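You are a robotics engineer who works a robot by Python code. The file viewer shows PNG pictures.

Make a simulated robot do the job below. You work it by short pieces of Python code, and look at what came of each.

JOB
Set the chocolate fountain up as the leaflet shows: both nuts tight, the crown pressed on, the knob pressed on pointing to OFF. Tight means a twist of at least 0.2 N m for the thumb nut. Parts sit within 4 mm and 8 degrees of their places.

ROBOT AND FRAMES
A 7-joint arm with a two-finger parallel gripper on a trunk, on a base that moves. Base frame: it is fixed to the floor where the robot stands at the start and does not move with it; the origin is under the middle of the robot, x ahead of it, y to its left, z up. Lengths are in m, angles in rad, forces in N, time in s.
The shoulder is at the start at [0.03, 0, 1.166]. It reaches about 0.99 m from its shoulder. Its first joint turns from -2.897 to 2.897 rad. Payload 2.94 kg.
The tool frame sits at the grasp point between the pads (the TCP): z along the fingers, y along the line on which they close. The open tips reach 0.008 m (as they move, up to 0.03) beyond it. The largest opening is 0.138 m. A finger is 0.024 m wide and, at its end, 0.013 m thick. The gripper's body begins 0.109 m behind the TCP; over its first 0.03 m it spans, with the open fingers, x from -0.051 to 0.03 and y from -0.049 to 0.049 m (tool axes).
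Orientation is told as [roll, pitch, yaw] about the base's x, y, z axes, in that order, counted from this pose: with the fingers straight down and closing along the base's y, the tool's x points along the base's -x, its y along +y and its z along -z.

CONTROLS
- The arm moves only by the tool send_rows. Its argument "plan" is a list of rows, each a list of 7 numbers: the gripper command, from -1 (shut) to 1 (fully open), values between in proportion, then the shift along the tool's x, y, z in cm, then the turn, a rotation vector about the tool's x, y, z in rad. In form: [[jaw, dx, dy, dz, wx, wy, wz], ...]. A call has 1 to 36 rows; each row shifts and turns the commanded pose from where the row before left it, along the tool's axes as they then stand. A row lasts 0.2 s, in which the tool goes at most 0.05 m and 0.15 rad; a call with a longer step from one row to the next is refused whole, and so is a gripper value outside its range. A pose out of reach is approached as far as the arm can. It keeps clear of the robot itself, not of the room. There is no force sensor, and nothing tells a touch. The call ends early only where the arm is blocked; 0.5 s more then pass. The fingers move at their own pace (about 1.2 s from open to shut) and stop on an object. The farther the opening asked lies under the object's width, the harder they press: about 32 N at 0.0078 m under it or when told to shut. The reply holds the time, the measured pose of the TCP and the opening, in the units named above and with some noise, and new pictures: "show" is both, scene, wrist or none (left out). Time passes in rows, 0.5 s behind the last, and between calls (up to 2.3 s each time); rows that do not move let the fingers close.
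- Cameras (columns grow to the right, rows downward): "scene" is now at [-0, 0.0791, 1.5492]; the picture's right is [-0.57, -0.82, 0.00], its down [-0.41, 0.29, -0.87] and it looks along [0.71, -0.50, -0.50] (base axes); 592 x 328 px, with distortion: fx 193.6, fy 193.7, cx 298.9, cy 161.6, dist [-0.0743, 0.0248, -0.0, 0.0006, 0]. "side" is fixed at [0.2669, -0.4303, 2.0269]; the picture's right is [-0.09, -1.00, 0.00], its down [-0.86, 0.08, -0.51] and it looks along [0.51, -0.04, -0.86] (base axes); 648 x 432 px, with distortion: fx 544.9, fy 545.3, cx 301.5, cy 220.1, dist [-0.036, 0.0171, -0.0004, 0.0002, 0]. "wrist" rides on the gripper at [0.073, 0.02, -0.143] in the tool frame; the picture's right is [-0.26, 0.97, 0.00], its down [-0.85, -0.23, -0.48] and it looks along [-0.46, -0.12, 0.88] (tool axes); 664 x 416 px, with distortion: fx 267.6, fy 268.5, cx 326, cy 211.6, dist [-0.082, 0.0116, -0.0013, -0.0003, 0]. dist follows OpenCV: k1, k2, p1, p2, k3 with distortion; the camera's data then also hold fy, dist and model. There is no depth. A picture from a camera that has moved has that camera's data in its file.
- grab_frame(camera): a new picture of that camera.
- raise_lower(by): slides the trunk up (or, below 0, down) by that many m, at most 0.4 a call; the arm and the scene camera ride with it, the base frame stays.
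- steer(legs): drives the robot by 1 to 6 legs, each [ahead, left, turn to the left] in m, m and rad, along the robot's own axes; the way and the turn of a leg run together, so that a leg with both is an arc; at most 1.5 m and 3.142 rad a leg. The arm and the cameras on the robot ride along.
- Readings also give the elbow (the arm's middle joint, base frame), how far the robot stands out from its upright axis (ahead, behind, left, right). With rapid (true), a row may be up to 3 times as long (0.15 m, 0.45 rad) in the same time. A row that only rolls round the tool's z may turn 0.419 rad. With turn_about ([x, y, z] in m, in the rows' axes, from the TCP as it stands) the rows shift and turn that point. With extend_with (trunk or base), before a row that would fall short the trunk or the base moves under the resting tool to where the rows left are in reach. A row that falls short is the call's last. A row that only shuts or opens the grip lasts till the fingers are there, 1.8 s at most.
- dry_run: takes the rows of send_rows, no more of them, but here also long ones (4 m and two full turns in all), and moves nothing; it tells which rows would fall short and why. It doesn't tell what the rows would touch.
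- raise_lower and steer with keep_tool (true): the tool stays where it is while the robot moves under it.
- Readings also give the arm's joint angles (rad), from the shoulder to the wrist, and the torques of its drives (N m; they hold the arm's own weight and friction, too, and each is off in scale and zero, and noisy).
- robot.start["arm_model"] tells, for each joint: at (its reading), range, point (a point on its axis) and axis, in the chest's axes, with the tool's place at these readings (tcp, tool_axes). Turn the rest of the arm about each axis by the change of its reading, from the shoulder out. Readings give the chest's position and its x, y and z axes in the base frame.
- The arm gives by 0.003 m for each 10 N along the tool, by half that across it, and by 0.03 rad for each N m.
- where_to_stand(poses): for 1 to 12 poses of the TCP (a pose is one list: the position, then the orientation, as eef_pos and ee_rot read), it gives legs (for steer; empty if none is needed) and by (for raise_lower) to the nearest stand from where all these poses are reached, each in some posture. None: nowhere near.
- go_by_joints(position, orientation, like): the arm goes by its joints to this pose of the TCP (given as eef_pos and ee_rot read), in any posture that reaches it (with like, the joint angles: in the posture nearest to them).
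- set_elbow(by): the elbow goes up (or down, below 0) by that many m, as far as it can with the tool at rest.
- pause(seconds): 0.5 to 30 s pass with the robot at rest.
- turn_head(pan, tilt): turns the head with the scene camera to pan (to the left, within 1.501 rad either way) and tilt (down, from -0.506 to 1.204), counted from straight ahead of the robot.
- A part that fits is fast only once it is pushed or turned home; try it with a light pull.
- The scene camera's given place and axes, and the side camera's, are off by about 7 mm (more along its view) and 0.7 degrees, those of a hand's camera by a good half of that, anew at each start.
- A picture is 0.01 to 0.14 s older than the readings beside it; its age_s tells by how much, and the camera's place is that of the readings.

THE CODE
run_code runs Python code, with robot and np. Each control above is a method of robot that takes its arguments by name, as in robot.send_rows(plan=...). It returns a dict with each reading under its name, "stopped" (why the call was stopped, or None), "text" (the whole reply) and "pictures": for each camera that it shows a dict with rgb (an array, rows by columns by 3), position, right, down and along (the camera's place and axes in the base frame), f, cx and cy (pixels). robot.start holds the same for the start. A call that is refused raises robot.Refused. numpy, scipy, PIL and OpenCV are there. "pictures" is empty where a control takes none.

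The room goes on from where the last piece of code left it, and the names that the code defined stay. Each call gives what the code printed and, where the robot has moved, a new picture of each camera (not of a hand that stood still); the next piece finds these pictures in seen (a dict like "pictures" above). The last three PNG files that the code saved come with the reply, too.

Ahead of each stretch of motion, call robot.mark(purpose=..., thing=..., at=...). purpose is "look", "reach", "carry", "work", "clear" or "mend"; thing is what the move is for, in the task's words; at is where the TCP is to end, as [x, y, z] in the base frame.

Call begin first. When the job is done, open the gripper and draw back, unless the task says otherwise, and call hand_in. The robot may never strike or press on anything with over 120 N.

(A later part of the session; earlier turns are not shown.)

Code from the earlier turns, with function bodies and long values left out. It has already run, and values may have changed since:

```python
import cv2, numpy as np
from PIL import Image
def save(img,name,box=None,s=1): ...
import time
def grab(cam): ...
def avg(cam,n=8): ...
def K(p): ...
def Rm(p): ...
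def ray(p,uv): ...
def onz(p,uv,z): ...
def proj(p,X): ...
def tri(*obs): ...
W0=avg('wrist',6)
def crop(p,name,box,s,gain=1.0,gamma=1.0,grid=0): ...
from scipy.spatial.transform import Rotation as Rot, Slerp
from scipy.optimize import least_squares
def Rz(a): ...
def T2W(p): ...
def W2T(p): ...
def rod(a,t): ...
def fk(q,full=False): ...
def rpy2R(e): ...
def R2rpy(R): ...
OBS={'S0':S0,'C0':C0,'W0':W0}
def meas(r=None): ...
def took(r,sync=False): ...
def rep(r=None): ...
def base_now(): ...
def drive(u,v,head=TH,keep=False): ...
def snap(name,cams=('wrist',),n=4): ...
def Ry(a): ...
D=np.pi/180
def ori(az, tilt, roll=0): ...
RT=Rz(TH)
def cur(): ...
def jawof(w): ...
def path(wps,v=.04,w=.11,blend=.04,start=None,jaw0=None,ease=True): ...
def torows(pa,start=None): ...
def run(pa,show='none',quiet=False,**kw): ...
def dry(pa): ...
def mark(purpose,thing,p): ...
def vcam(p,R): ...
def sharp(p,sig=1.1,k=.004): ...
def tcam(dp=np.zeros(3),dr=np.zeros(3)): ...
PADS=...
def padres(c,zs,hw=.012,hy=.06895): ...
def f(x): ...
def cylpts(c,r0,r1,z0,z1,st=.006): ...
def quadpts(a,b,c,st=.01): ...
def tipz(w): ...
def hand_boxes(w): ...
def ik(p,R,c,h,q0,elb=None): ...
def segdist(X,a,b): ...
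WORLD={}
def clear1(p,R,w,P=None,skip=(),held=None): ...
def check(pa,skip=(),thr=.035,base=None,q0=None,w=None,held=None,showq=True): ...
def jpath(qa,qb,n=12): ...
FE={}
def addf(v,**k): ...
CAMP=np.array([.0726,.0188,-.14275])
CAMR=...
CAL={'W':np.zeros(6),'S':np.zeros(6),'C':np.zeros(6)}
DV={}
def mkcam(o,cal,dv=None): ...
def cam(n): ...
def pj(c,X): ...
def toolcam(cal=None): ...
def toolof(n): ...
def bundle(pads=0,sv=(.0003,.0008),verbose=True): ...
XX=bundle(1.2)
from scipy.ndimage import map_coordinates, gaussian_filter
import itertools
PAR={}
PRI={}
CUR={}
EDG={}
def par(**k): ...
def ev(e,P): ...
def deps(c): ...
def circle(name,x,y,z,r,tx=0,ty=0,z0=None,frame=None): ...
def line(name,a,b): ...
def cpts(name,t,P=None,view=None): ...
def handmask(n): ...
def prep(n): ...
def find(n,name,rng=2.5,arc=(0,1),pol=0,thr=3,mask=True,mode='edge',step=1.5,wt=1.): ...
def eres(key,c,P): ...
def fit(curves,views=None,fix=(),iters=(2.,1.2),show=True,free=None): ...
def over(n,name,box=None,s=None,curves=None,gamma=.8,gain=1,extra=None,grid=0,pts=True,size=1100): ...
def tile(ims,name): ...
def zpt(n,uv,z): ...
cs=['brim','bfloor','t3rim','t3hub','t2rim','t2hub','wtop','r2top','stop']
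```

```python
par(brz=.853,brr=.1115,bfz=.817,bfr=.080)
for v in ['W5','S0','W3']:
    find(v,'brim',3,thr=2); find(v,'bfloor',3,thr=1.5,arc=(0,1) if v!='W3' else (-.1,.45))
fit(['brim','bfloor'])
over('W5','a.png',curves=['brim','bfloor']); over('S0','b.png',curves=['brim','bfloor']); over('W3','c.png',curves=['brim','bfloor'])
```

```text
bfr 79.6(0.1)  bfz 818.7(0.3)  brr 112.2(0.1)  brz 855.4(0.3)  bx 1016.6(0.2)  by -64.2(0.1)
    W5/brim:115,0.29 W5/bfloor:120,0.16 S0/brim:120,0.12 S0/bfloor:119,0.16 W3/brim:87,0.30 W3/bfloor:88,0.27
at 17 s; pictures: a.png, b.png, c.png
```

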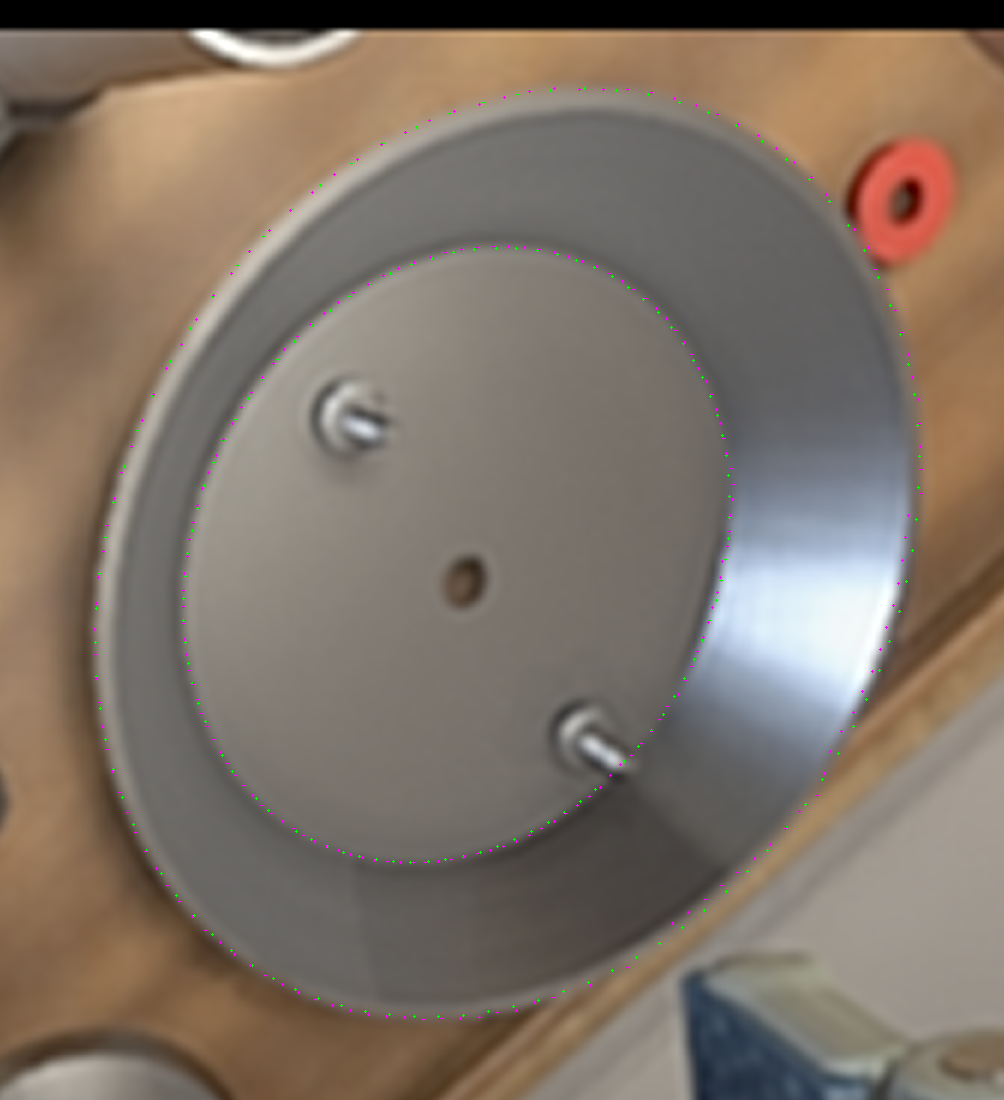

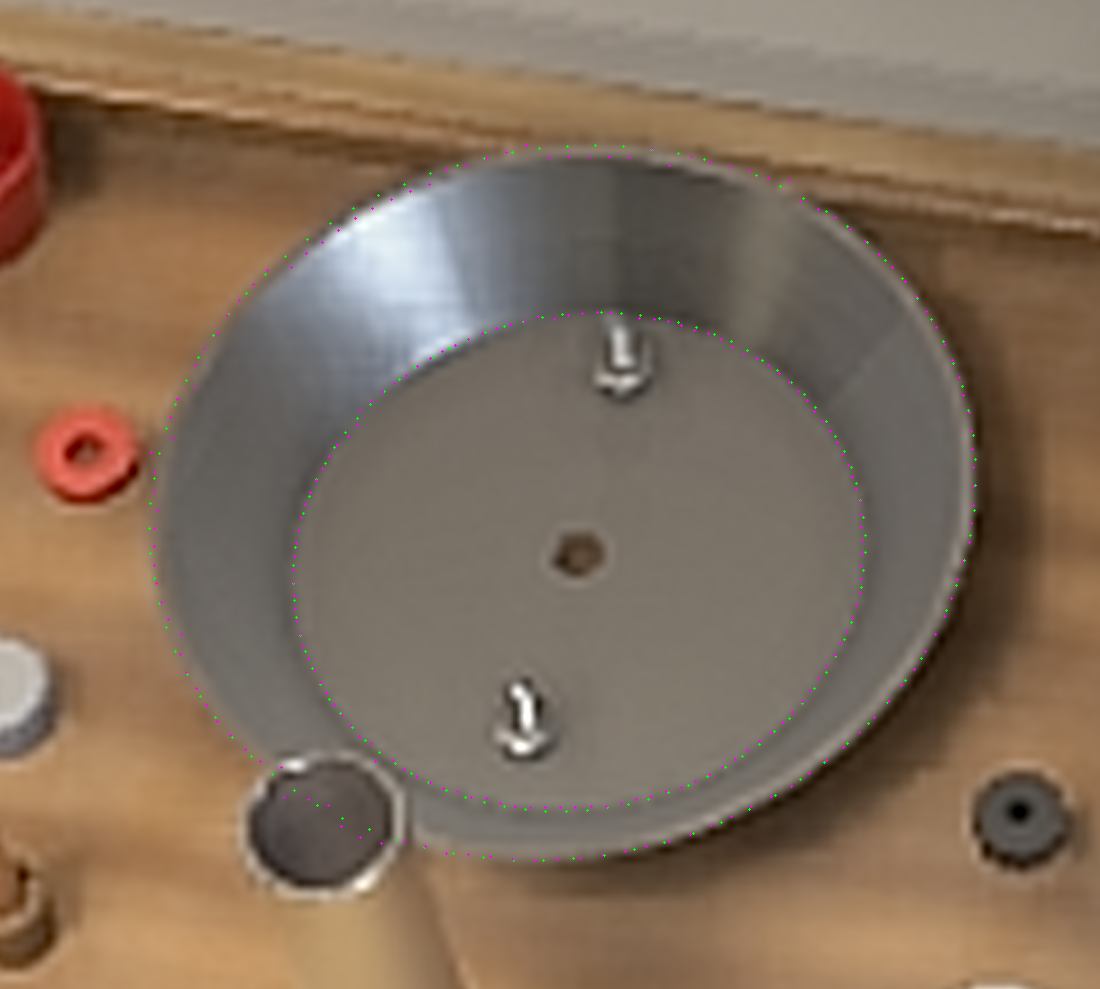

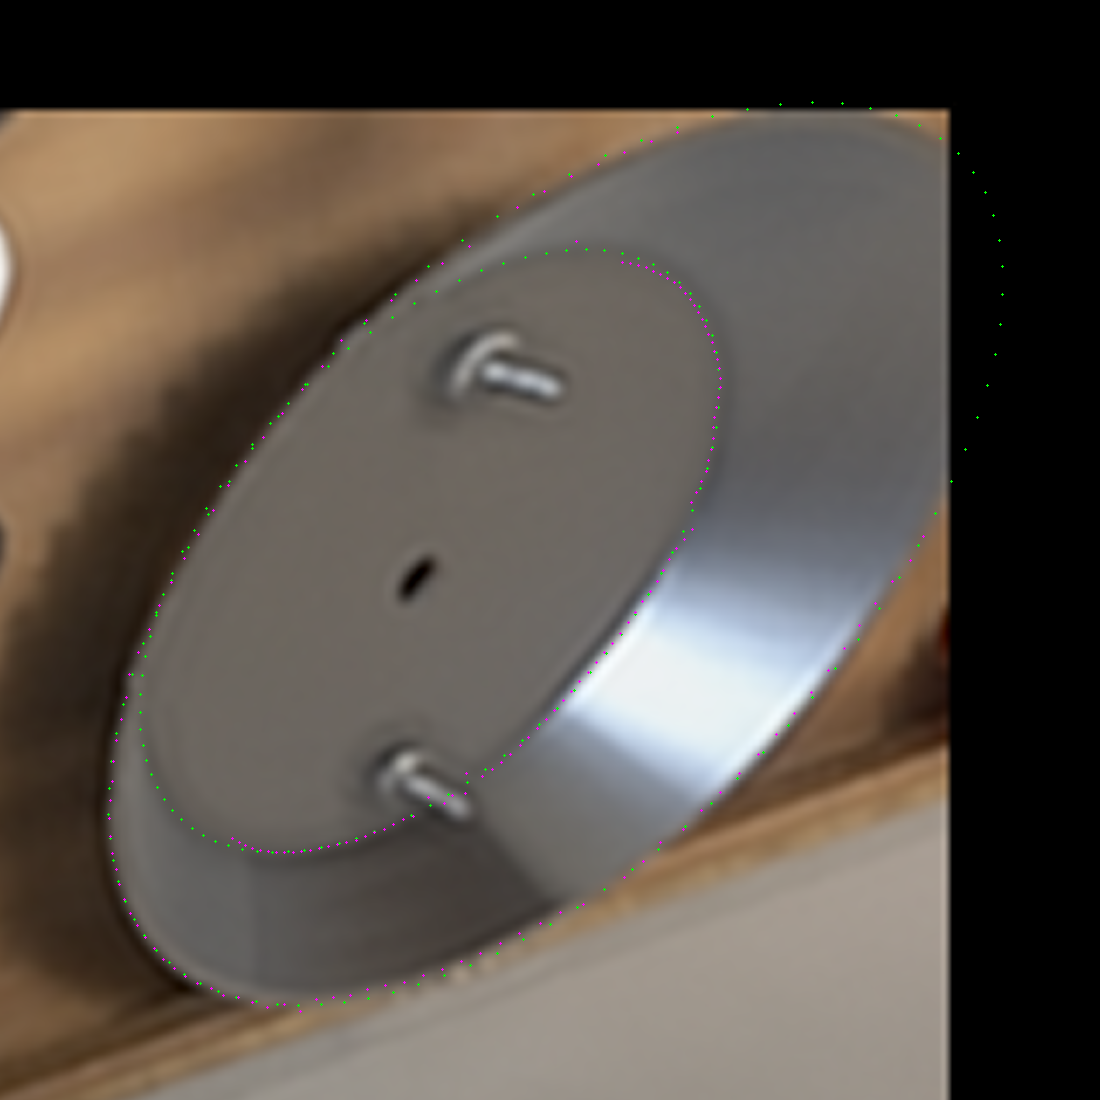

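```python
ZT=.80; ZY=.808
def onaxis(n,uv,xy):
    c=cam(n); d=ray(c,uv)[0]; t=((np.array(xy[:2])-c['position'][:2])@d[:2])/(d[:2]@d[:2]); return c['position']+t*d
POS={}
for k,uv,z in [('blue',(135.5,181.7),.848),('red',(163.5,189),.848),('yellow',(92.4,281.3),.848),('green',(137.3,285),.848),('t1',(132.8,225.5),.838),('knob',(168.8,248.8),.826),('nut1',(120.4,266.4),.823),('ring1',(172.4,299.5),.825),('forkL',(102.2,264.4),.81),('forkR',(171.3,275),.81),('crown',(305.5,265.5),.845),('flL',(194,296.5),.814)]:
    POS[k]=zpt('S0',uv,z); print(k,POS[k])
POS['tube']=(POS['flL']+XX['flR'])/2
print('tube',POS['tube'],onaxis('S0',(204.7,263.2),POS['tube']),'forks',onaxis('S0',(81.7,235.5),POS['forkL']),onaxis('S0',(157.3,246.6),POS['forkR']))
LF=np.array([XX['lBL'],XX['lTL'],XX['lTR'],XX['lTR']+XX['lBL']-XX['lTL']])
WORLD['leaflet']=np.vstack([quadpts(LF[0],LF[1],LF[3]),quadpts(LF[0],XX['foot'],LF[3]),quadpts((.70,-.50,.92),(.80,-.50,.80),(.70,-.79,.92))])
WORLD['table']=np.vstack([quadpts((.54,.35,ZT),(1.19,.35,ZT),(.54,-.92,ZT),.012)])
WORLD['tray']=quadpts((.77,.27,ZY),(1.15,.27,ZY),(.77,-.346,ZY),.006)
WORLD['shelf']=quadpts((.96,.6,1.385),(1.19,.6,1.385),(.96,-.9,1.385),.02)
WORLD['back']=quadpts((1.20,.6,.8),(1.20,.6,1.5),(1.20,-.9,.8),.02)
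WORLD['right']=quadpts((-.2,-.90,.8),(1.2,-.90,.8),(-.2,-.90,1.7),.025)
WORLD['tube']=np.vstack([cylpts(POS['tube'],.02,.02,ZY,1.005),quadpts(POS['tube']+[-.024,-.07,0],POS['tube']+[.024,-.07,0],POS['tube']+[-.024,.07,0])])
WORLD['auger']=np.vstack([cylpts(XX['auger'],.016,.016,ZY,1.0),cylpts(XX['auger'],.005,.005,1.0,1.03)])
FC=np.array([1.0115,-.5778])
WORLD['base']=np.vstack([cylpts(FC,.098,.098,ZT,.845),cylpts(FC,.098,.06,.845,.868),cylpts(FC,.06,0,.868,.872),cylpts(XX['sockL'],.012,.012,.81,.835),cylpts(XX['sockR'],.012,.012,.81,.835),quadpts((.85,-.39,.812),(1.11,-.39,.812),(.85,-.765,.812))])
for k in ['blue','red','yellow','green']: WORLD[k]=cylpts(POS[k],.022,.028,ZY,.85)
for k,r_ in [('knob',.015),('nut1',.012),('ring1',.024),('crown',.027)]: WORLD[k]=cylpts(POS[k],r_,r_,ZY,POS[k][2])
for k,r_ in [('nut2',.012),('ring2',.024),('white',.02),('seal',.014)]: WORLD[k]=cylpts(XX[k],r_,r_,ZY,XX[k][2])
for k,p_,r_ in [('t1',POS['t1'],.07),('t2',XX['t2'],.055),('t3',XX['t3'],.041)]: WORLD[k]=np.vstack([cylpts(p_,r_,.024,ZY,.83),cylpts(p_,.024,.024,.83,.838)])
for k in ['forkL','forkR']: WORLD[k]=np.vstack([cylpts(POS[k],.011,.011,ZY,.835),cylpts(POS[k],.006,.006,.835,.95)])
BC=np.array([PAR['bx'],PAR['by']])
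WORLD['bowl']=np.vstack([cylpts(BC,.0815,.11,.8187,.855),cylpts(BC,.08,0,.8187,.8187)])
def dirh(a): return np.array([np.cos(a*D),np.sin(a*D),0])
for az in (40,45,50):
    G=np.r_[BC,.8548]-.110*dirh(az); RG=ori(az,37,90); pre=G-.06*RG[:,2]
    pa=path([(pre+[0,0,.06],RG,jawof(.036)),(pre,RG,None),(G,RG,None,.02)]); q=check(pa)
    Gp=np.r_[FC,.8548+.06]-.110*dirh(az-90.4); RP=ori(az-90.4,37,90)
    pa2=path([(G+[0,0,.23],RG,-1),(Gp+[0,0,.17],RP,-1),(Gp,RP,-1)],start=(G,RG),jaw0=-1); check(pa2,q0=q,skip=('bowl','tray','table'))
```

```text
blue [1.1177 0.2195 0.848 ]
red [1.1061 0.1388 0.848 ]
yellow [0.8237 0.2322 0.848 ]
green [0.8311 0.1224 0.848 ]
t1 [0.9922 0.1888 0.838 ]
knob [0.947  0.0833 0.826 ]
nut1 [0.8826 0.1896 0.823 ]
ring1 [0.8169 0.0371 0.825 ]
forkL [0.8865 0.2429 0.81  ]
forkR [0.8849 0.0626 0.81  ]
crown [ 0.9438 -0.2633  0.845 ]
flL [ 0.8365 -0.0087  0.814 ]
tube [ 0.8362 -0.0673  0.8141] [ 0.8368 -0.0682  1.0105] forks [0.8871 0.2423 0.9563] [0.8853 0.0622 0.9573]
rows 12 ik err 0.0001 reach 0.603 q [0.26 1.06 0.48 1.52 0.29 0.15 0.48] {'tube': (1, 'cam', 11), 'tray': (4, 'tip', 11), 'table': (12, 'tip', 11), 'bowl': (17, 'tip', 11), 'white': (32, 'fing', 10)}
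rows 27 ik err 0.0001 reach 0.601 q [-0.24  1.08 -0.68  1.37  0.29  0.36  2.22] {'tube': (1, 'cam', 0), 'auger': (32, 'tip', 14), 'base': (35, 'tip', 26)}
rows 12 ik err 0.0001 reach 0.604 q [0.29 1.09 0.49 1.45 0.29 0.25 0.37] {'tray': (4, 'tip', 11), 'table': (12, 'tip', 11), 'tube': (14, 'cam', 11), 'bowl': (17, 'tip', 11), 'nut2': (26, 'fing', 11), 'white': (32, 'fing', 11)}
rows 27 ik err 0.0001 reach 0.587 q [-0.19  1.02 -0.61  1.45  0.29  0.27  2.07] {'tube': (14, 'cam', 0), 'leaflet': (16, 'body', 24), 'auger': (33, 'tip', 14), 'base': (35, 'tip', 26)}
rows 11 ik err 0.0001 reach 0.604 q [0.31 1.13 0.49 1.36 0.29 0.36 0.28] {'tray': (4, 'tip', 10), 'table': (12, 'tip', 10), 'nut2': (15, 'fing', 10), 'bowl': (17, 'tip', 10), 'tube': (29, 'cam', 10), 'white': (32, 'fing', 10)}
rows 27 ik err 0.0001 reach 0.596 q [-0.11  0.96 -0.51  1.5   0.3   0.19  1.92] {'leaflet': (4, 'wrist', 26), 'tube': (30, 'cam', 0), 'auger': (33, 'tip', 13), 'nut2': (35, 'fing', 0), 'base': (35, 'tip', 26)}
at 17 s; pictures: none, as the robot has not moved
```

```python
for az in (32,36,40):
    G=np.r_[BC,.8548]-.110*dirh(az); RG=ori(az,37,-90); pre=G-.06*RG[:,2]
    pa=path([(pre+[0,0,.06],RG,jawof(.036)),(pre,RG,None),(G,RG,None,.02)]); q=check(pa,thr=.045)
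    Gp=np.r_[FC,.8548+.06]-.110*dirh(az-90.4); RP=ori(az-90.4,37,-90)
    pa2=path([(G+[0,0,.27],RG,-1),(Gp+[0,0,.21],RP,-1),(Gp,RP,-1)],start=(G,RG),jaw0=-1); check(pa2,q0=q,skip=('bowl','tray','table'),thr=.045)
    print()
```

```text
rows 31 ik err 0.0001 reach 0.606 q [ 0.21  1.02  0.45  1.6  -1.04  0.03 -1.16] {'tray': (4, 'tip', 30), 'table': (12, 'tip', 30), 'bowl': (17, 'tip', 30), 'tube': (21, 'body', 29), 'white': (38, 'fing', 29)}
rows 29 ik err 0.0001 reach 0.637 q [ 0.24  1.03  0.22  1.23 -1.11  0.75  0.08] {'leaflet': (20, 'cam', 26), 'tube': (21, 'body', 0), 'auger': (34, 'body', 28), 'base': (35, 'tip', 28)}

rows 31 ik err 0.0001 reach 0.606 q [ 0.35  1.1   0.64  1.56 -1.03  0.13 -1.37] {'tray': (4, 'tip', 30), 'table': (12, 'tip', 30), 'bowl': (17, 'tip', 30), 'tube': (31, 'body', 30), 'white': (34, 'fing', 30)}
rows 29 ik err 0.0001 reach 0.623 q [ 0.26  1.    0.21  1.31 -1.14  0.67  0.06] {'leaflet': (6, 'cam', 26), 'tube': (31, 'body', 0), 'base': (35, 'tip', 28)}

rows 32 ik err 0.0001 reach 0.606 q [ 0.45  1.18  0.78  1.52 -1.    0.23 -1.58] {'tray': (4, 'tip', 31), 'table': (12, 'tip', 31), 'bowl': (17, 'tip', 31), 'white': (32, 'fing', 30), 'nut2': (38, 'fing', 31), 'tube': (42, 'body', 31)}
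rows 29 ik err 0.0002 reach 0.610 q [ 0.29  0.96  0.2   1.37 -1.18  0.59  0.04] {'leaflet': (-1, 'cam', 26), 'base': (35, 'tip', 28), 'tube': (42, 'body', 0)}
at 17 s; pictures: none, as the robot has not moved
```

```python
def drawhand(n,name,box,s,p,R,w,shift=(0,0)):
    c=cam(n); im=crop(OBS[n],None,box,s,1.1,.8)
    for bn,bx,by,bz in hand_boxes(w):
        if bn=='link': continue
        V=np.array(list(itertools.product(bx,by,bz))); U=((pj(c,V@R.T+p)+shift-box[:2]+.5)*s-.5).astype(int)
        for i,j in itertools.combinations(range(8),2):
            if bin(i^j).count('1')==1: cv2.line(im,tuple(map(int,U[i])),tuple(map(int,U[j])),(255,255,0) if bn=='cam' else (255,0,0),1)
    Image.fromarray(im).save(name)
p,R=toolof('W1'); drawhand('C1','a.png',(340,110,460,260),7,p,R,.138)
snap('5',('scene',),n=6); p,R=toolof('W5'); drawhand('S5','b.png',(190,140,330,280),7,p,R,.138)
```

```text
at 17 s; pictures: a.png, b.png
```

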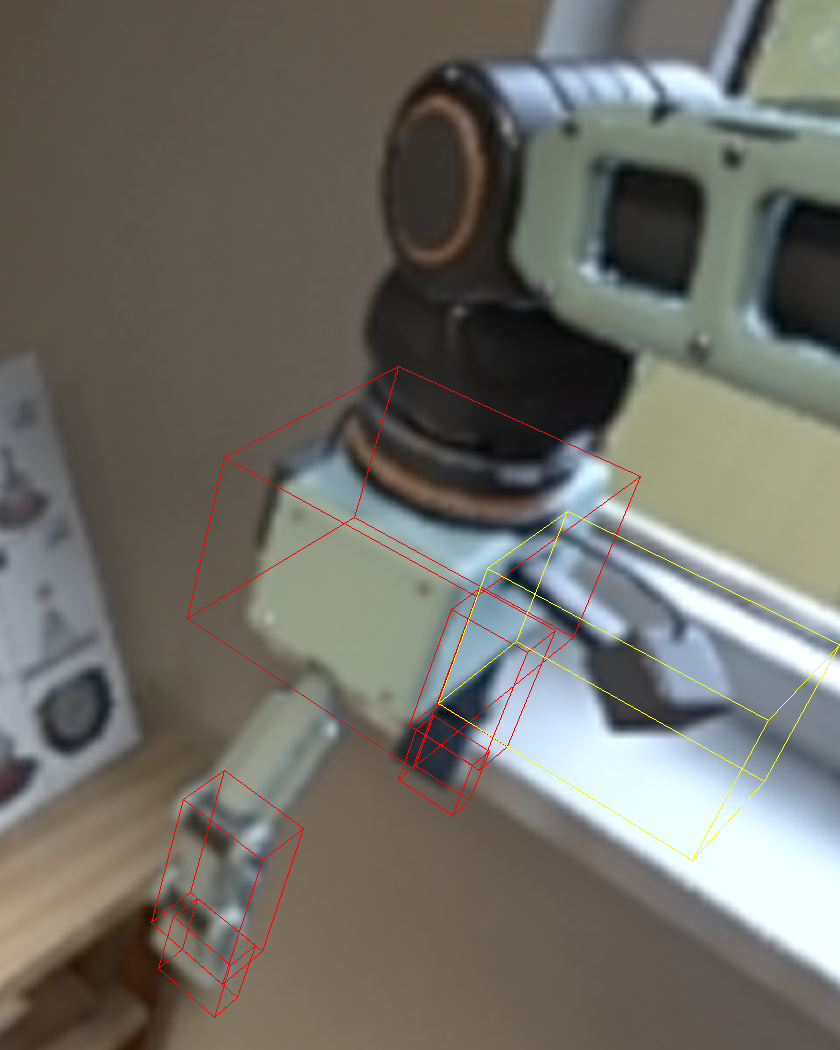

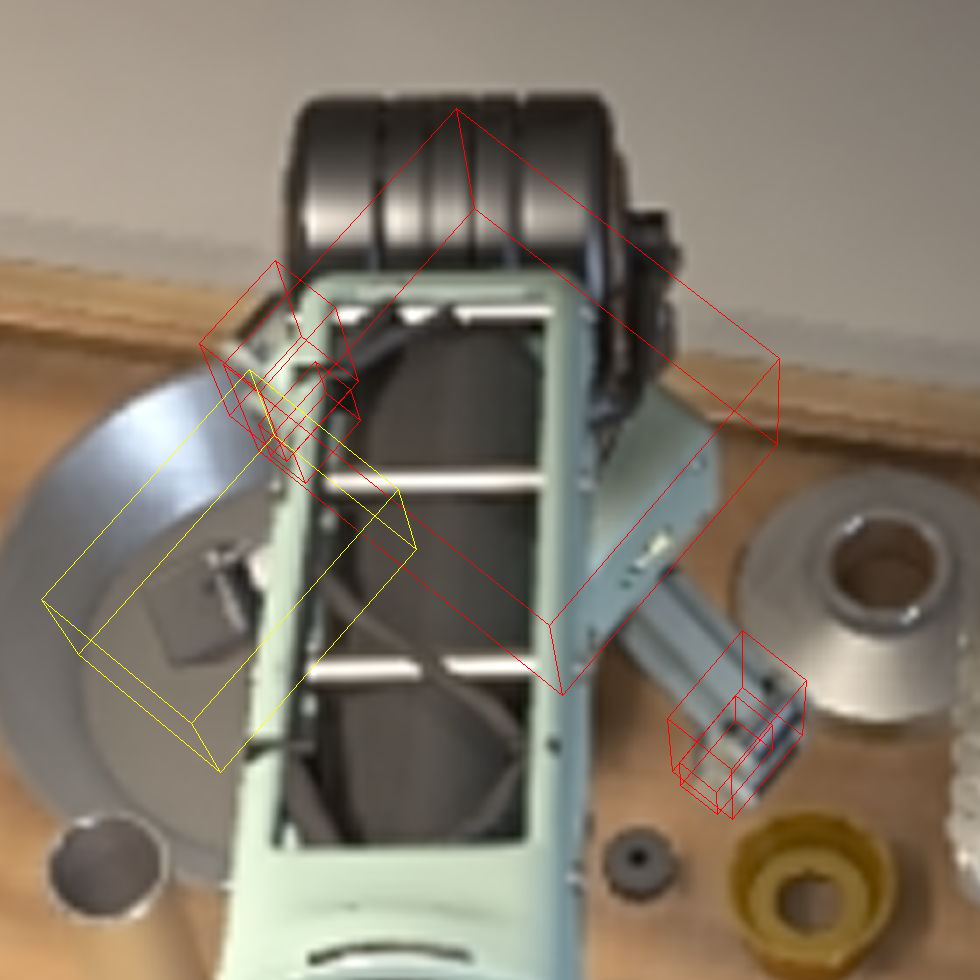

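```python
def hand_boxes(w):
    t=tipz(w); B=[]
    for s in (1,-1):
        ys=lambda a,b:(min(s*a,s*b),max(s*a,s*b))
        B.append(('tip',(-.012,.012),ys(w/2,w/2+.013),(t-.028,t)))
        B.append(('fing',(-.015,.015),ys(w/2,w/2+.021),(t-.088,t-.028)))
        for k in np.linspace(0,1,4):
            y=(w/2+.011)*(1-k)+.032*k; z=(t-.08)*(1-k)-.112*k
            B.append(('link',(-.015,.015),ys(y-.011,y+.011),(z-.01,z+.01)))
    B.append(('body',(-.034,.032),(-.05,.05),(-.175,-.109)))
    B.append(('body',(-.052,.032),(-.03,.03),(-.175,-.109)))
    B.append(('cam',(.03,.093),(.001,.039),(-.17,-.131)))
    return B
az=45
G=np.r_[BC,.8548]-.110*dirh(az); RG=ori(az,37,90); pre=G-.055*RG[:,2]
pa=path([(pre+[-.005,-.01,.07],ori(az-4,33,83),jawof(.04)),(pre,RG,jawof(.036))]); q=check(pa)
Gp=np.r_[FC,.8548+.06]-.110*dirh(az-90.4); RP=ori(az-90.4,37,90)
pa2=path([(G,RG,None),(G+[0,0,.27],RG,-1),(Gp+[0,0,.21],RP,-1),(Gp,RP,-1)],start=(pre,RG),jaw0=-1); check(pa2,q0=q,skip=('bowl','tray','table'),thr=.045)
print(dry(pa+pa2))
mark('reach','bowl',G)
r=run(pa)
snap('6',('wrist','side'),n=8)
over('W6','a.png',(0,0,664,416),2.4,['brim','bfloor','t2rim','t2hub','t3rim','t3hub','wtop','r2top'])
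```

```text
rows 8 ik err 0.0000 reach 0.603 q [0.39 0.97 0.54 1.58 0.27 0.26 0.38] {'bowl': (31, 'tip', 7)}
rows 30 ik err 0.0001 reach 0.596 q [-0.15  1.   -0.54  1.45  0.11  0.26  2.22] {'leaflet': (21, 'wrist', 29), 'tube': (24, 'cam', 2), 'base': (35, 'tip', 29), 'nut2': (41, 'tip', 1)}
every row is in reach
t 18.9 stopped None tcp(T) [ 0.9125 -0.1655  0.9004] err mm [-3.  -0.1  1.7] rad [-0.003  0.001 -0.005] w 0.0365 
  q [0.38, 0.962, 0.531, 1.583, 0.284, 0.264, 0.377] tau [0.36, -19.83, 5.05, -5.79, 0.28, -0.37, -0.04] chest [ 0.2233 -0.2711  1.1667] elbow [ 0.5467 -0.3714  1.3496]
at 19 s; pictures: scene, wrist, side, a.png
```

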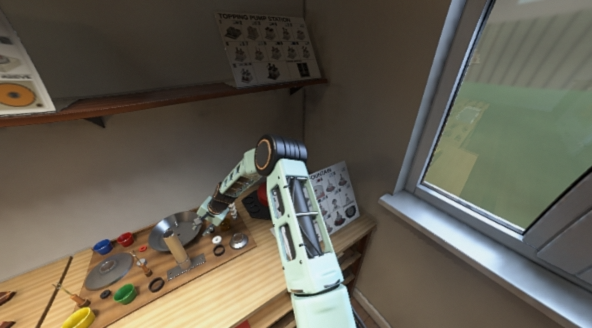

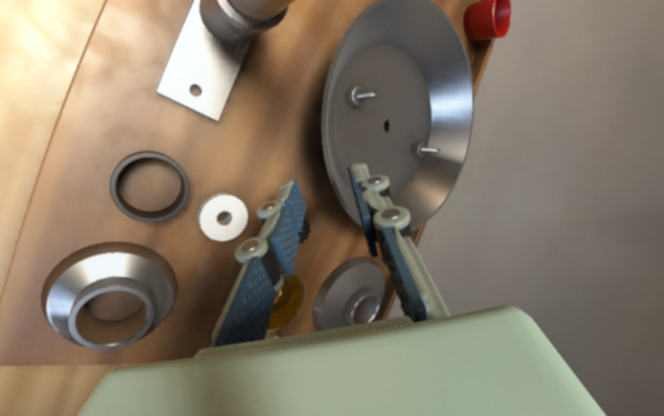

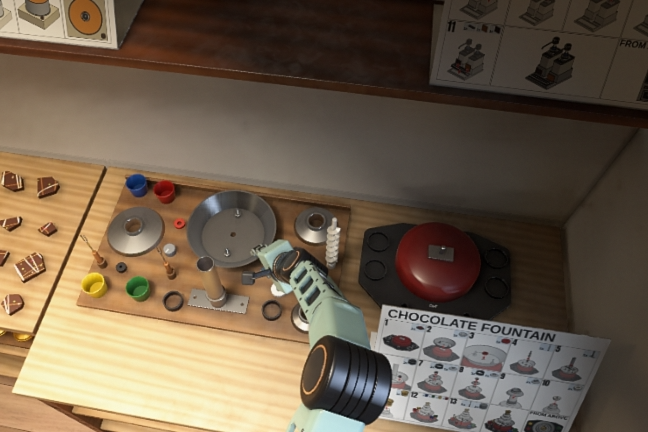

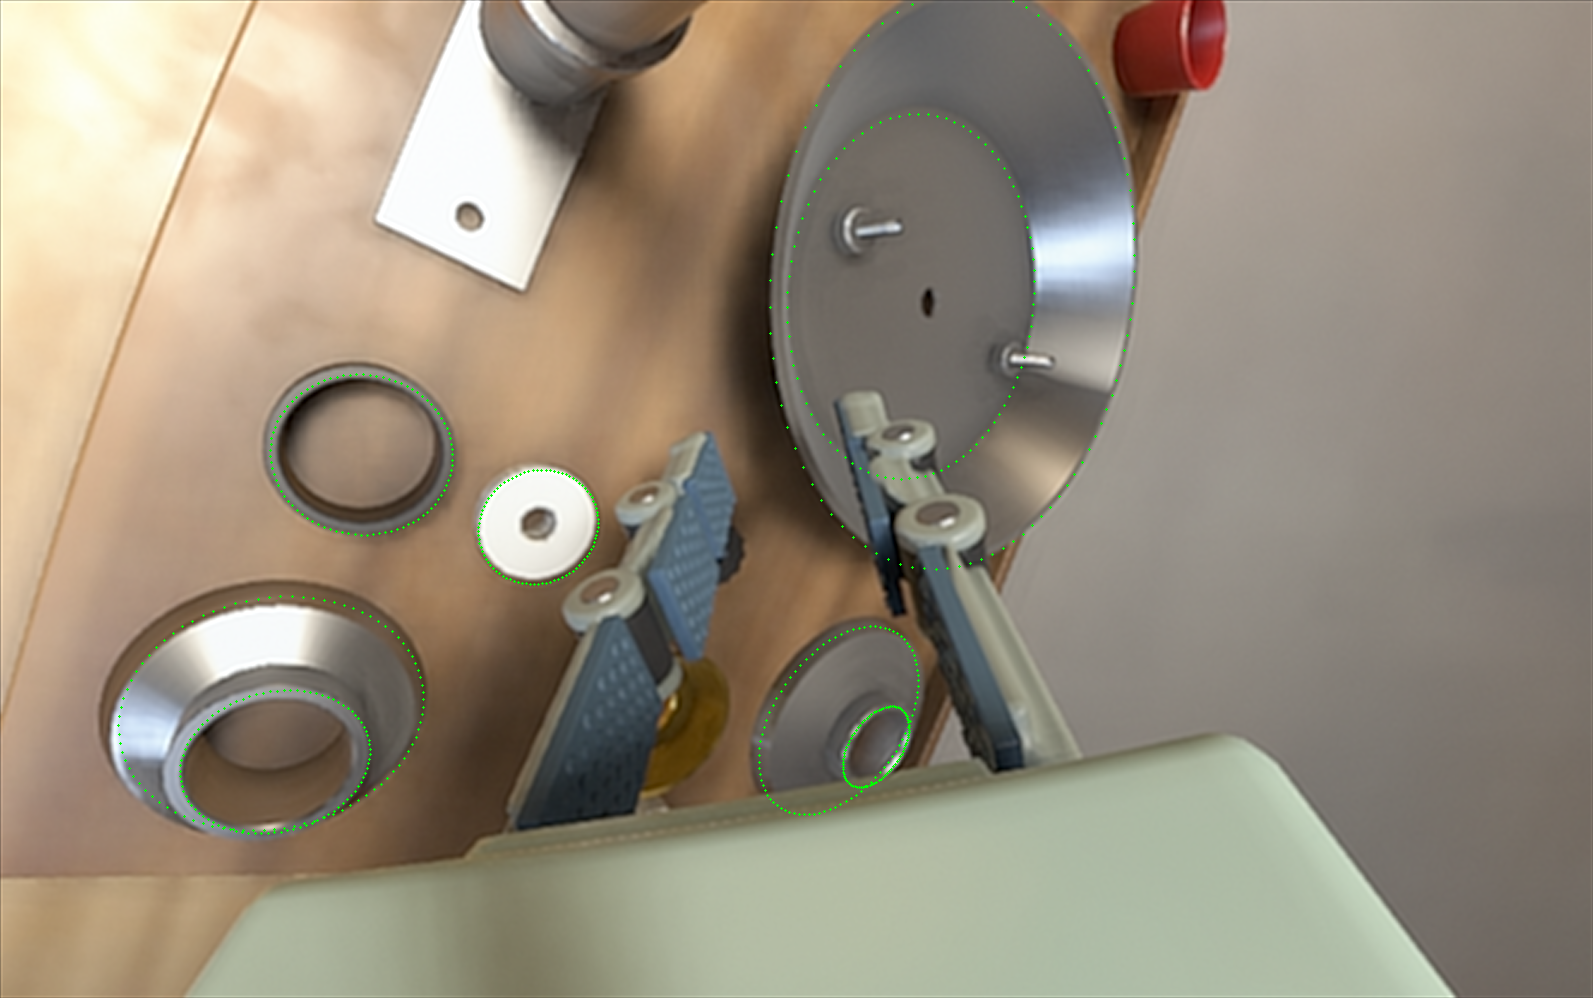

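```python
p,R=toolof('W6'); print('tool-cmd',(p-cur()[0])*1e3,Rot.from_matrix(R@cur()[1].T).as_rotvec()*1e3)
w=sharp(OBS['W6'],k=.015)
crop(w,'a.png',(230,150,420,290),8,gain=1.2,gamma=.7,grid=10)
crop(w,'b.png',(340,75,450,165),12,gain=1.2,gamma=.8,grid=10)
crop(w,'c.png',(100,0,300,250),5,gain=1,gamma=1,grid=10)
```

```text
tool-cmd [-2.5466 -1.4262  1.2129] [-2.7728  2.4392 -3.1993]
at 19 s; pictures: a.png, b.png, c.png
```

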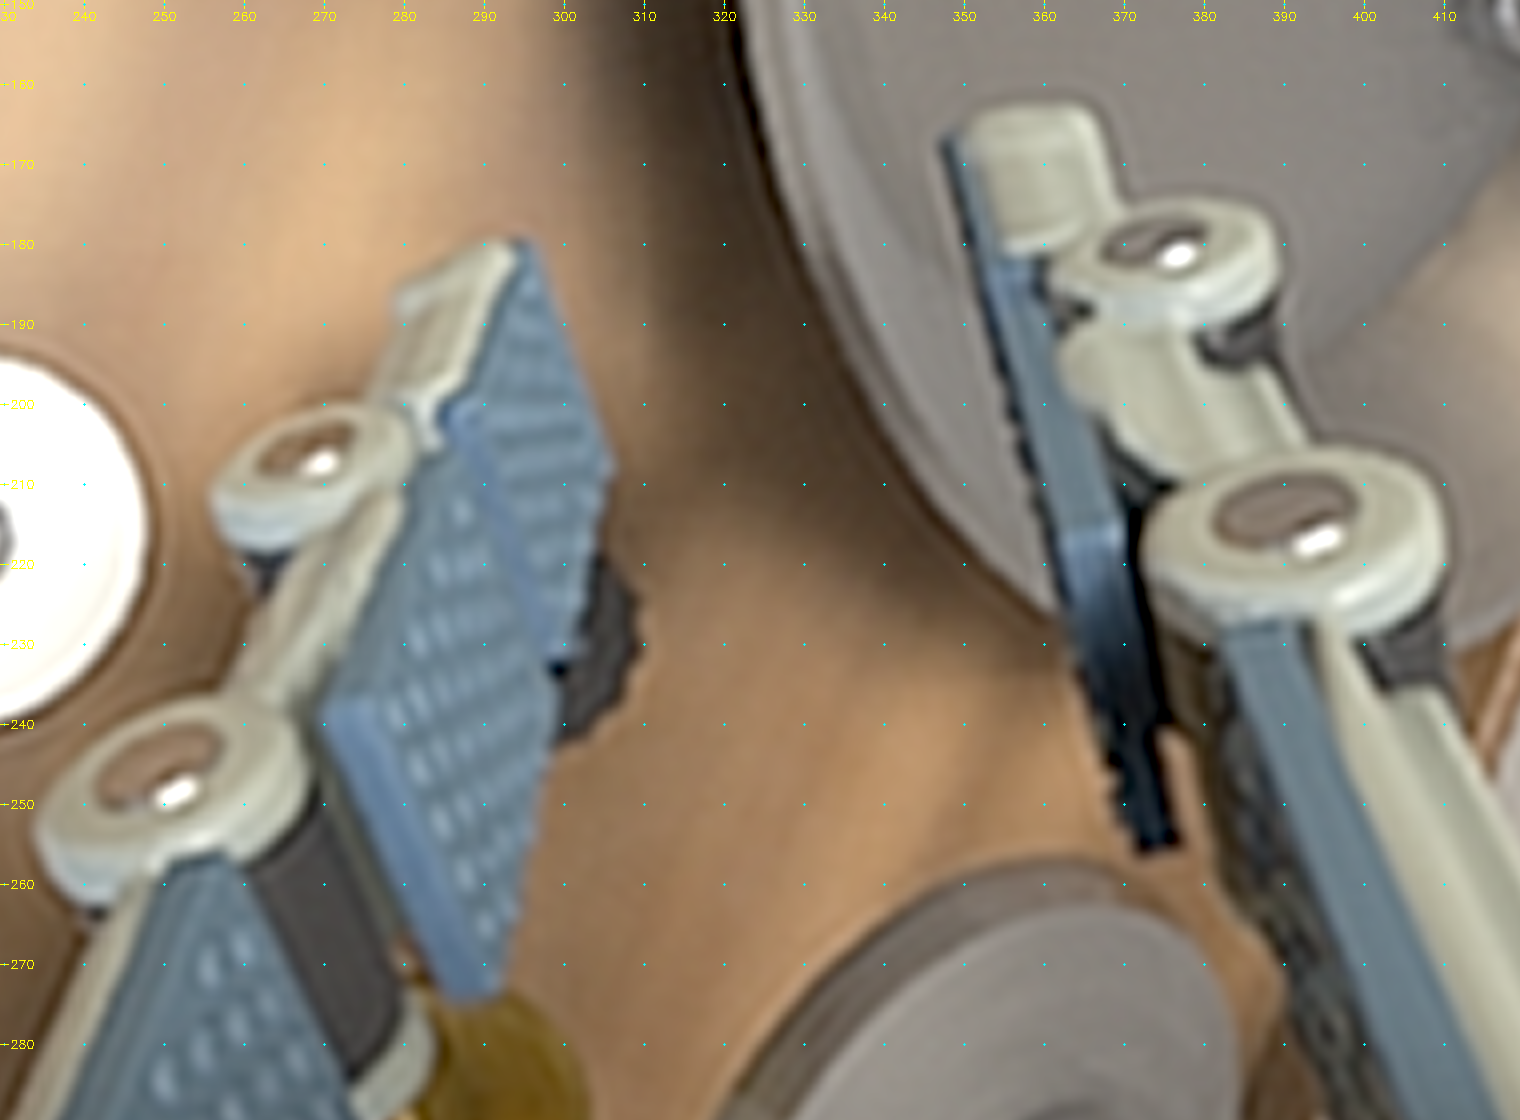

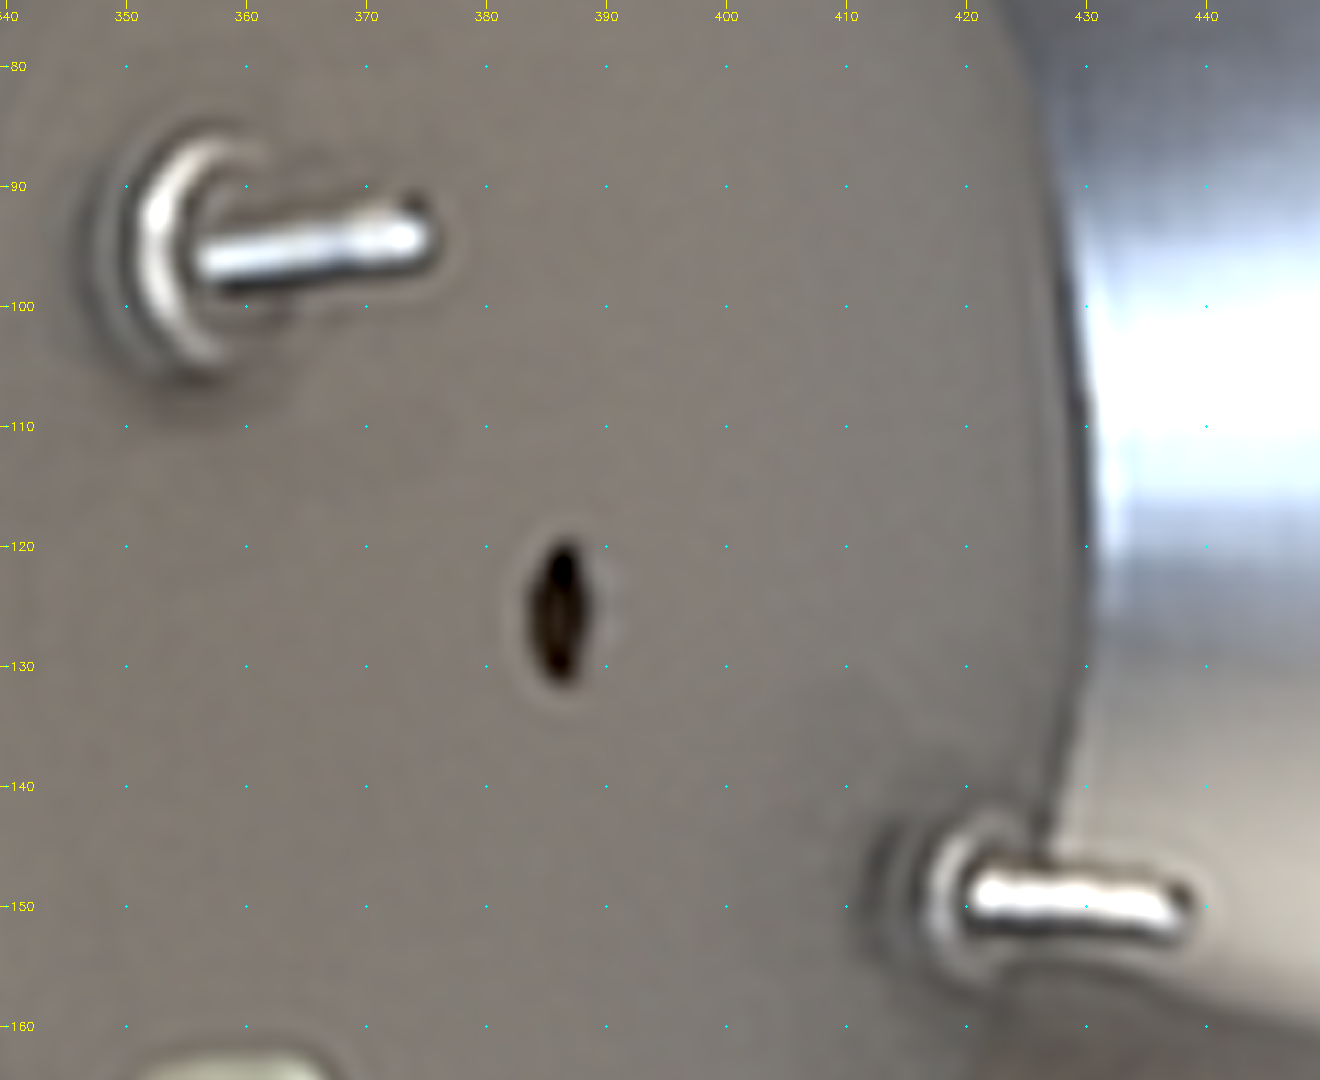

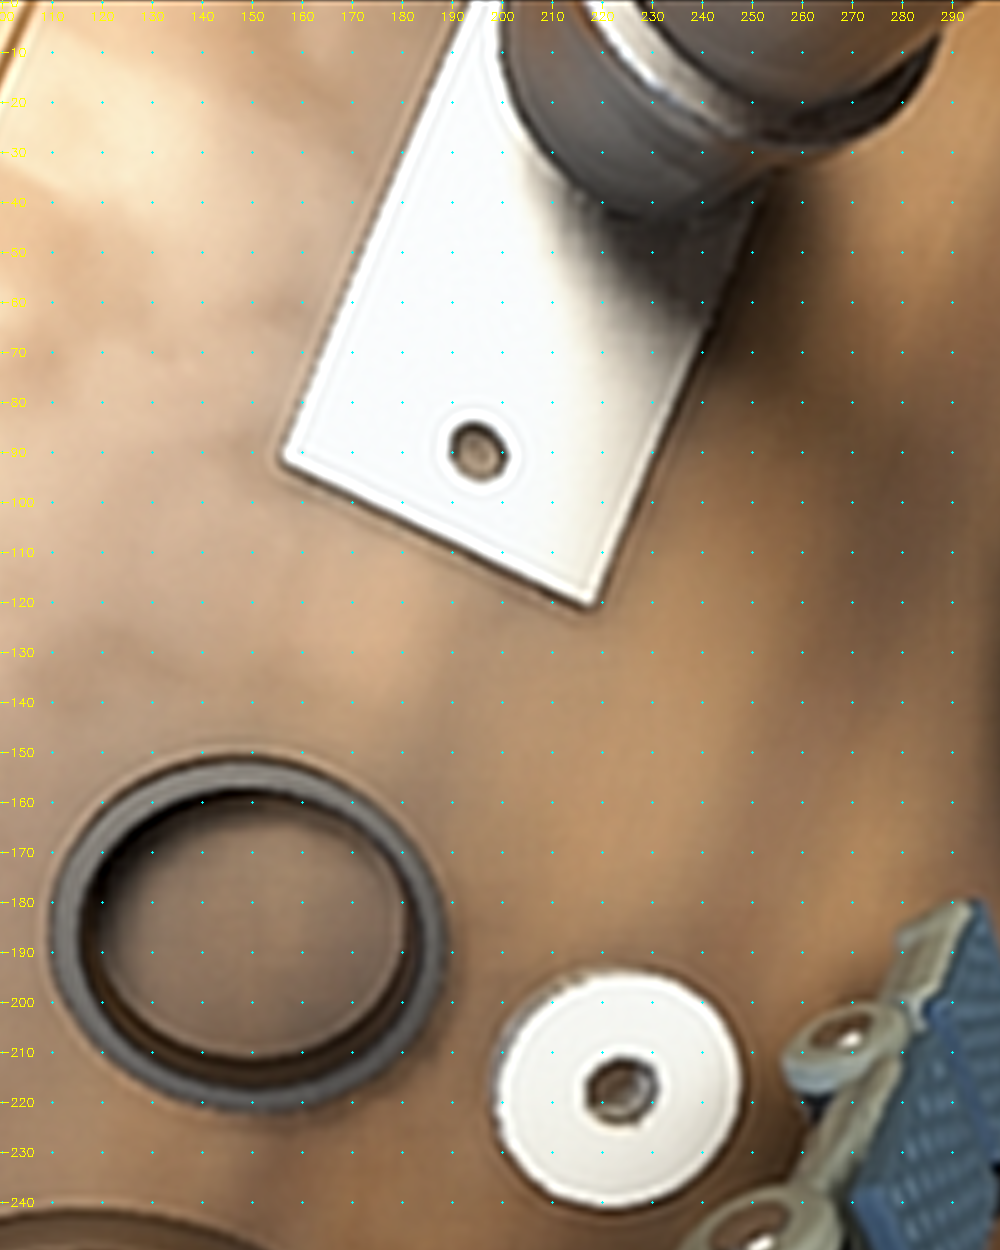

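```python
addf('W6',white=(223.5,217.3),bhole=(386.1,125.6),studN=(374.2,93.3),studF=(437.6,150.2),flR=(195.3,89.8),ring2=(149.0,186.6),flc1=(155.5,91.8),flc2=(218.2,121.5))
addf('W5',flc1=(264.8,25.5),flc2=(289.5,51))
PADS2=[(-1,1,0,(295.5,179.5)),(-1,-1,0,(306.3,207.8)),(-1,1,1,(288.5,200.5)),(-1,-1,1,(301.5,231.5)),(-1,1,3,(276.5,237.5)),(-1,-1,3,(292.5,273.5)),(1,1,0,(347,166.5)),(1,1,3,(361.5,216)),(1,-1,3,(371,256))]
PADV=[(.1379,PADS),(.036,PADS2)]
LEVEL=[['seatLF','seatLB','seatRF','seatRB'],['sockL','sockR'],['kFL','kFR','kBL','kBR'],['OFF','WARM','FLOW'],['studN','studF'],['lTL','lTR'],['lBL','lBR'],['flR','flc1','flc2']]
PZ=np.array([.008,-.025,-.032,-.065,.0112,.0112,0,.02])
from scipy.sparse import lil_matrix
def bundle(curves=(),pads=1.2,sv=(.0003,.0008),verbose=False,ew=.35):
    global PZ
    names=[k for k in FE if len(FE[k])>1]; keys=[k for k in EDG if k[1] in curves and len(EDG[k]['d'])]
    views=sorted({v for k in names for v in FE[k] if v[0]=='W'}|{k[0] for k in keys if k[0][0]=='W'})
    pn=sorted(set().union(*[deps(CUR[k[1]]) for k in keys])) if keys else []
    X0=np.array([XX[k] if k in XX else tri(*[(cam(v),uv) for v,uv in FE[k].items()])[0] for k in names])
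    nv=len(views); byv={v:[i for i,k in enumerate(names) if v in FE[k]] for v in {v for k in names for v in FE[k]}}
    uvs={v:np.array([FE[names[i]][v] for i in I]) for v,I in byv.items()}; allv=set(byv)|{k[0] for k in keys}
    raw={v:mkcam(OBS[v],np.zeros(6)) for v in allv}; n0=12+len(PZ)
    def mk(v,cal,dv):
        c=dict(raw[v]); R=c['R'];p=c['position']
        if dv is not None: p=p+dv[:3]; R=Rot.from_rotvec(dv[3:]).as_matrix()@R
        c['position']=p+R@cal[:3]; c['R']=R@Rot.from_rotvec(cal[3:]).as_matrix(); return c
    def un(x): return x[:6],x[6:12],x[12:n0],x[n0:n0+6*nv].reshape(-1,6),x[n0+6*nv:n0+6*nv+len(pn)],x[n0+6*nv+len(pn):].reshape(-1,3)
    rob=lambda e:np.sign(e)*np.sqrt(4*np.log1p(e*e/4))
    def f(x):
        w,s_,pz,dv,pv,X=un(x); r=[]; cs={v:mk(v,w,dv[views.index(v)]) if v[0]=='W' else mk(v,s_,None) for v in allv}
        for v,I in byv.items(): r.append(rob((pj(cs[v],X[I])-uvs[v]).ravel()/.4))
        P=dict(PAR); P.update(zip(pn,pv))
        for k in keys: r.append(rob(eres(k,cs[k[0]],P)/.25)*ew*EDG[k]['kw']['wt']*min(1,np.sqrt(40/len(EDG[k]['d']))))
        r.append([(P[a]-PRI[a][0])/PRI[a][1] for a in pn])
        for L in LEVEL:
            z=X[[names.index(k) for k in L],2]; r.append((z-z.mean())/.0002)
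        tc=toolcam(w)
        for i,(wd,PD) in enumerate(PADV):
            Xp=np.array([[sx*pz[4+(k>1)],sy*(wd/2+pz[6]),pz[k]+(pz[6+i] if i else 0)] for sy,sx,k,_ in PD]); r.append(rob((pj(tc,Xp)-np.array([a[3] for a in PD])).ravel()*pads))
        r+=[(pz[:7]-[.008,-.025,-.032,-.065,.012,.012,0])/[.0005,.005,.005,.005,.001,.001,.0005],w/np.repeat([.004,.007],3),s_/np.repeat([.008,.012],3),(dv/np.repeat(sv,3)).ravel()]
        return np.concatenate(r)
    s=least_squares(f,np.r_[CAL['W'],CAL['S'],PZ,np.ravel([DV.get(v,np.zeros(6)) for v in views]),[PAR[a] for a in pn],X0.ravel()],x_scale=1e-3,max_nfev=25,ftol=1e-4)
    w,s_,pz,dv,pv,X=un(s.x); sd=np.sqrt(np.diag(np.linalg.inv(s.jac.T@s.jac)))
    CAL['W'],CAL['S'],PZ=w,s_,pz; PAR.update(zip(pn,pv)); XX.update(zip(names,X))
    for v,d in zip(views,dv): DV[v]=d
    print('W',w*1e3,'+-',(sd[:6]*1e3).round(1),'tool frame',toolcam()['position']*1e3,'\nS',s_*1e3,'pads',pz*1e3,'cost',s.cost,len(s.fun)-len(s.x))
    if verbose:
        for v,d in zip(views,dv): print(v,(d*1e3).round(1))
        print('  '.join('%s %.1f'%(a,PAR[a]*1e3) for a in pn))
        print('   ',' '.join('%s/%s:%d,%.2f'%(*k,len(EDG[k]['d']),np.median(np.abs(eres(k,cam(k[0]),PAR)))) for k in keys))
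        for k in names: print(k,XX[k],{v:(pj(cam(v),XX[k])-uv).round(1).tolist() for v,uv in FE[k].items() if np.abs(pj(cam(v),XX[k])-uv).max()>.7})
t0=time.time()
find('W6','brim',2,thr=2); find('W6','bfloor',2,thr=1.5,arc=(-.2,.3))
for v in ['W3','W5','W6','S0']: find(v,'wtop',2,pol=-1,thr=8)
bundle(['brim','bfloor','wtop'],verbose=True); print(time.time()-t0)
```

```text
W [ 1.7718  1.5135 -5.9546  2.0744 -3.917  -4.989 ] +- [0.2 0.3 0.6 1.1 0.9 0.9] tool frame [  73.5869   20.9024 -148.7077] 
S [  4.3373  -5.2355   0.7803   2.8774 -10.2953   5.3357] pads [  8.1567 -24.7256 -31.6022 -65.1253  11.451   11.3643   1.5126  21.5728] cost 160.4854673353662 1196
W0 [-0.  -0.  -0.1  0.3  0.6 -0.3]
W1 [ 0.1  0.   0.   0.2 -0.4  0.1]
W2 [ 0.1  0.  -0.  -0.1  0.1  0.1]
W3 [-0.1 -0.5  0.5 -1.9 -0.7  0.2]
W4 [-0.4  0.6 -0.6  1.9  1.3  0.2]
W5 [-0.1 -0.   0.2 -0.9 -0.5 -0.7]
W6 [ 0.3 -0.1 -0.  -0.  -0.5 -0.1]
bfr 79.4  bfz 823.0  brr 111.8  brz 859.1  bx 1013.1  by -62.3  wr 18.8  wx 882.4  wy -204.4  wz 825.2
    W5/brim:115,0.34 W5/bfloor:120,0.13 S0/brim:120,0.15 S0/bfloor:119,0.12 W3/brim:87,0.22 W3/bfloor:88,0.19 W6/brim:85,0.52 W6/bfloor:89,0.19 W3/wtop:50,0.09 W5/wtop:55,0.06 W6/wtop:62,0.11 S0/wtop:32,0.11
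white [ 0.8818 -0.2041  0.8246] {}
nut2 [ 0.951  -0.1979  0.8264] {}
bhole [ 1.0137 -0.0614  0.8205] {}
studN [ 0.9526 -0.0632  0.8554] {'W3': [1.2, -0.4]}
studF [ 1.0688 -0.064   0.8554] {'W6': [-0.3, 0.9]}
auger [ 0.9707 -0.3189  1.0296] {}
lTL [ 0.7791 -0.4341  1.0639] {'W3': [0.1, 3.1]}
sockL [ 0.8766 -0.5023  0.8362] {}
sockR [ 0.8746 -0.6464  0.8362] {'W5': [-0.1, 1.1]}
kshaft [ 0.8754 -0.5742  0.8166] {}
seatLF [ 0.9723 -0.4289  0.8132] {}
seatLB [ 1.0527 -0.4294  0.8132] {}
seatRF [ 0.9688 -0.7234  0.8132] {'W3': [-0.1, 0.8]}
seatRB [ 1.0503 -0.7256  0.8132] {'W3': [-0.0, 1.2], 'W4': [0.1, -1.2]}
kFL [ 0.9936 -0.5455  0.8742] {}
kFR [ 0.9914 -0.6064  0.8742] {'W3': [-0.4, 0.7]}
kBL [ 1.0298 -0.5462  0.8742] {}
kBR [ 1.0295 -0.6078  0.8742] {}
spin [ 1.01   -0.5757  0.9017] {}
OFF [ 0.9002 -0.5735  0.8116] {}
WARM [ 0.8765 -0.5399  0.8116] {}
FLOW [ 0.8755 -0.607   0.8116] {}
t3 [ 0.8296 -0.285   0.8382] {}
flR [ 0.8331 -0.1241  0.8158] {}
seal [1.0287 0.086  0.8159] {}
t2 [ 1.0756 -0.2666  0.8377] {}
ring2 [ 0.8262 -0.1969  0.8291] {'W5': [-0.7, -1.1]}
trayFR [ 0.7672 -0.344   0.8094] {}
foot [ 0.8192 -0.4351  0.7998] {'S0': [0.3, -0.7]}
lBL [ 0.6268 -0.433   0.8028] {'W0': [-1.3, -0.2]}
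lTR [ 0.7713 -0.8534  1.0639] {'W2': [1.4, -2.3]}
tabFL [0.5532 0.3503 0.7938] {}
lBR [ 0.6208 -0.852   0.8028] {'W1': [0.8, 0.0], 'W0': [0.6, -1.4]}
flc1 [ 0.8111 -0.1373  0.8158] {}
flc2 [ 0.8549 -0.1373  0.8158] {}
5.225508213043213
at 19 s; pictures: none, as the robot has not moved
```

```python
par(biz=.8595,bir=.108); circle('brin','bx','by','biz','bir')
find('W6','brin',2,thr=1,pol=1,arc=(.38,.62)); find('W5','brin',1.5,thr=1,pol=1,arc=(.25,.85)); find('W3','brin',1.5,thr=.7,pol=1,arc=(.5,.85)); find('S0','brin',1.2,thr=1,pol=1,arc=(.55,1.0))
fit(['brin'],free=['biz','bir'])
print(np.degrees(np.arctan2(PAR['bir']-PAR['bfr'],PAR['biz']-PAR['bfz'])))
over('W6','a.png',(310,0,480,240),6,['brin','brim','bfloor'])
```

```text
biz 857.4(0.2)  bir 108.1(0.1)
    W6/brin:90,0.27 W5/brin:119,0.48 W3/brin:16,0.76 S0/brin:73,0.32
39.8149721548201
at 19 s; pictures: a.png
```

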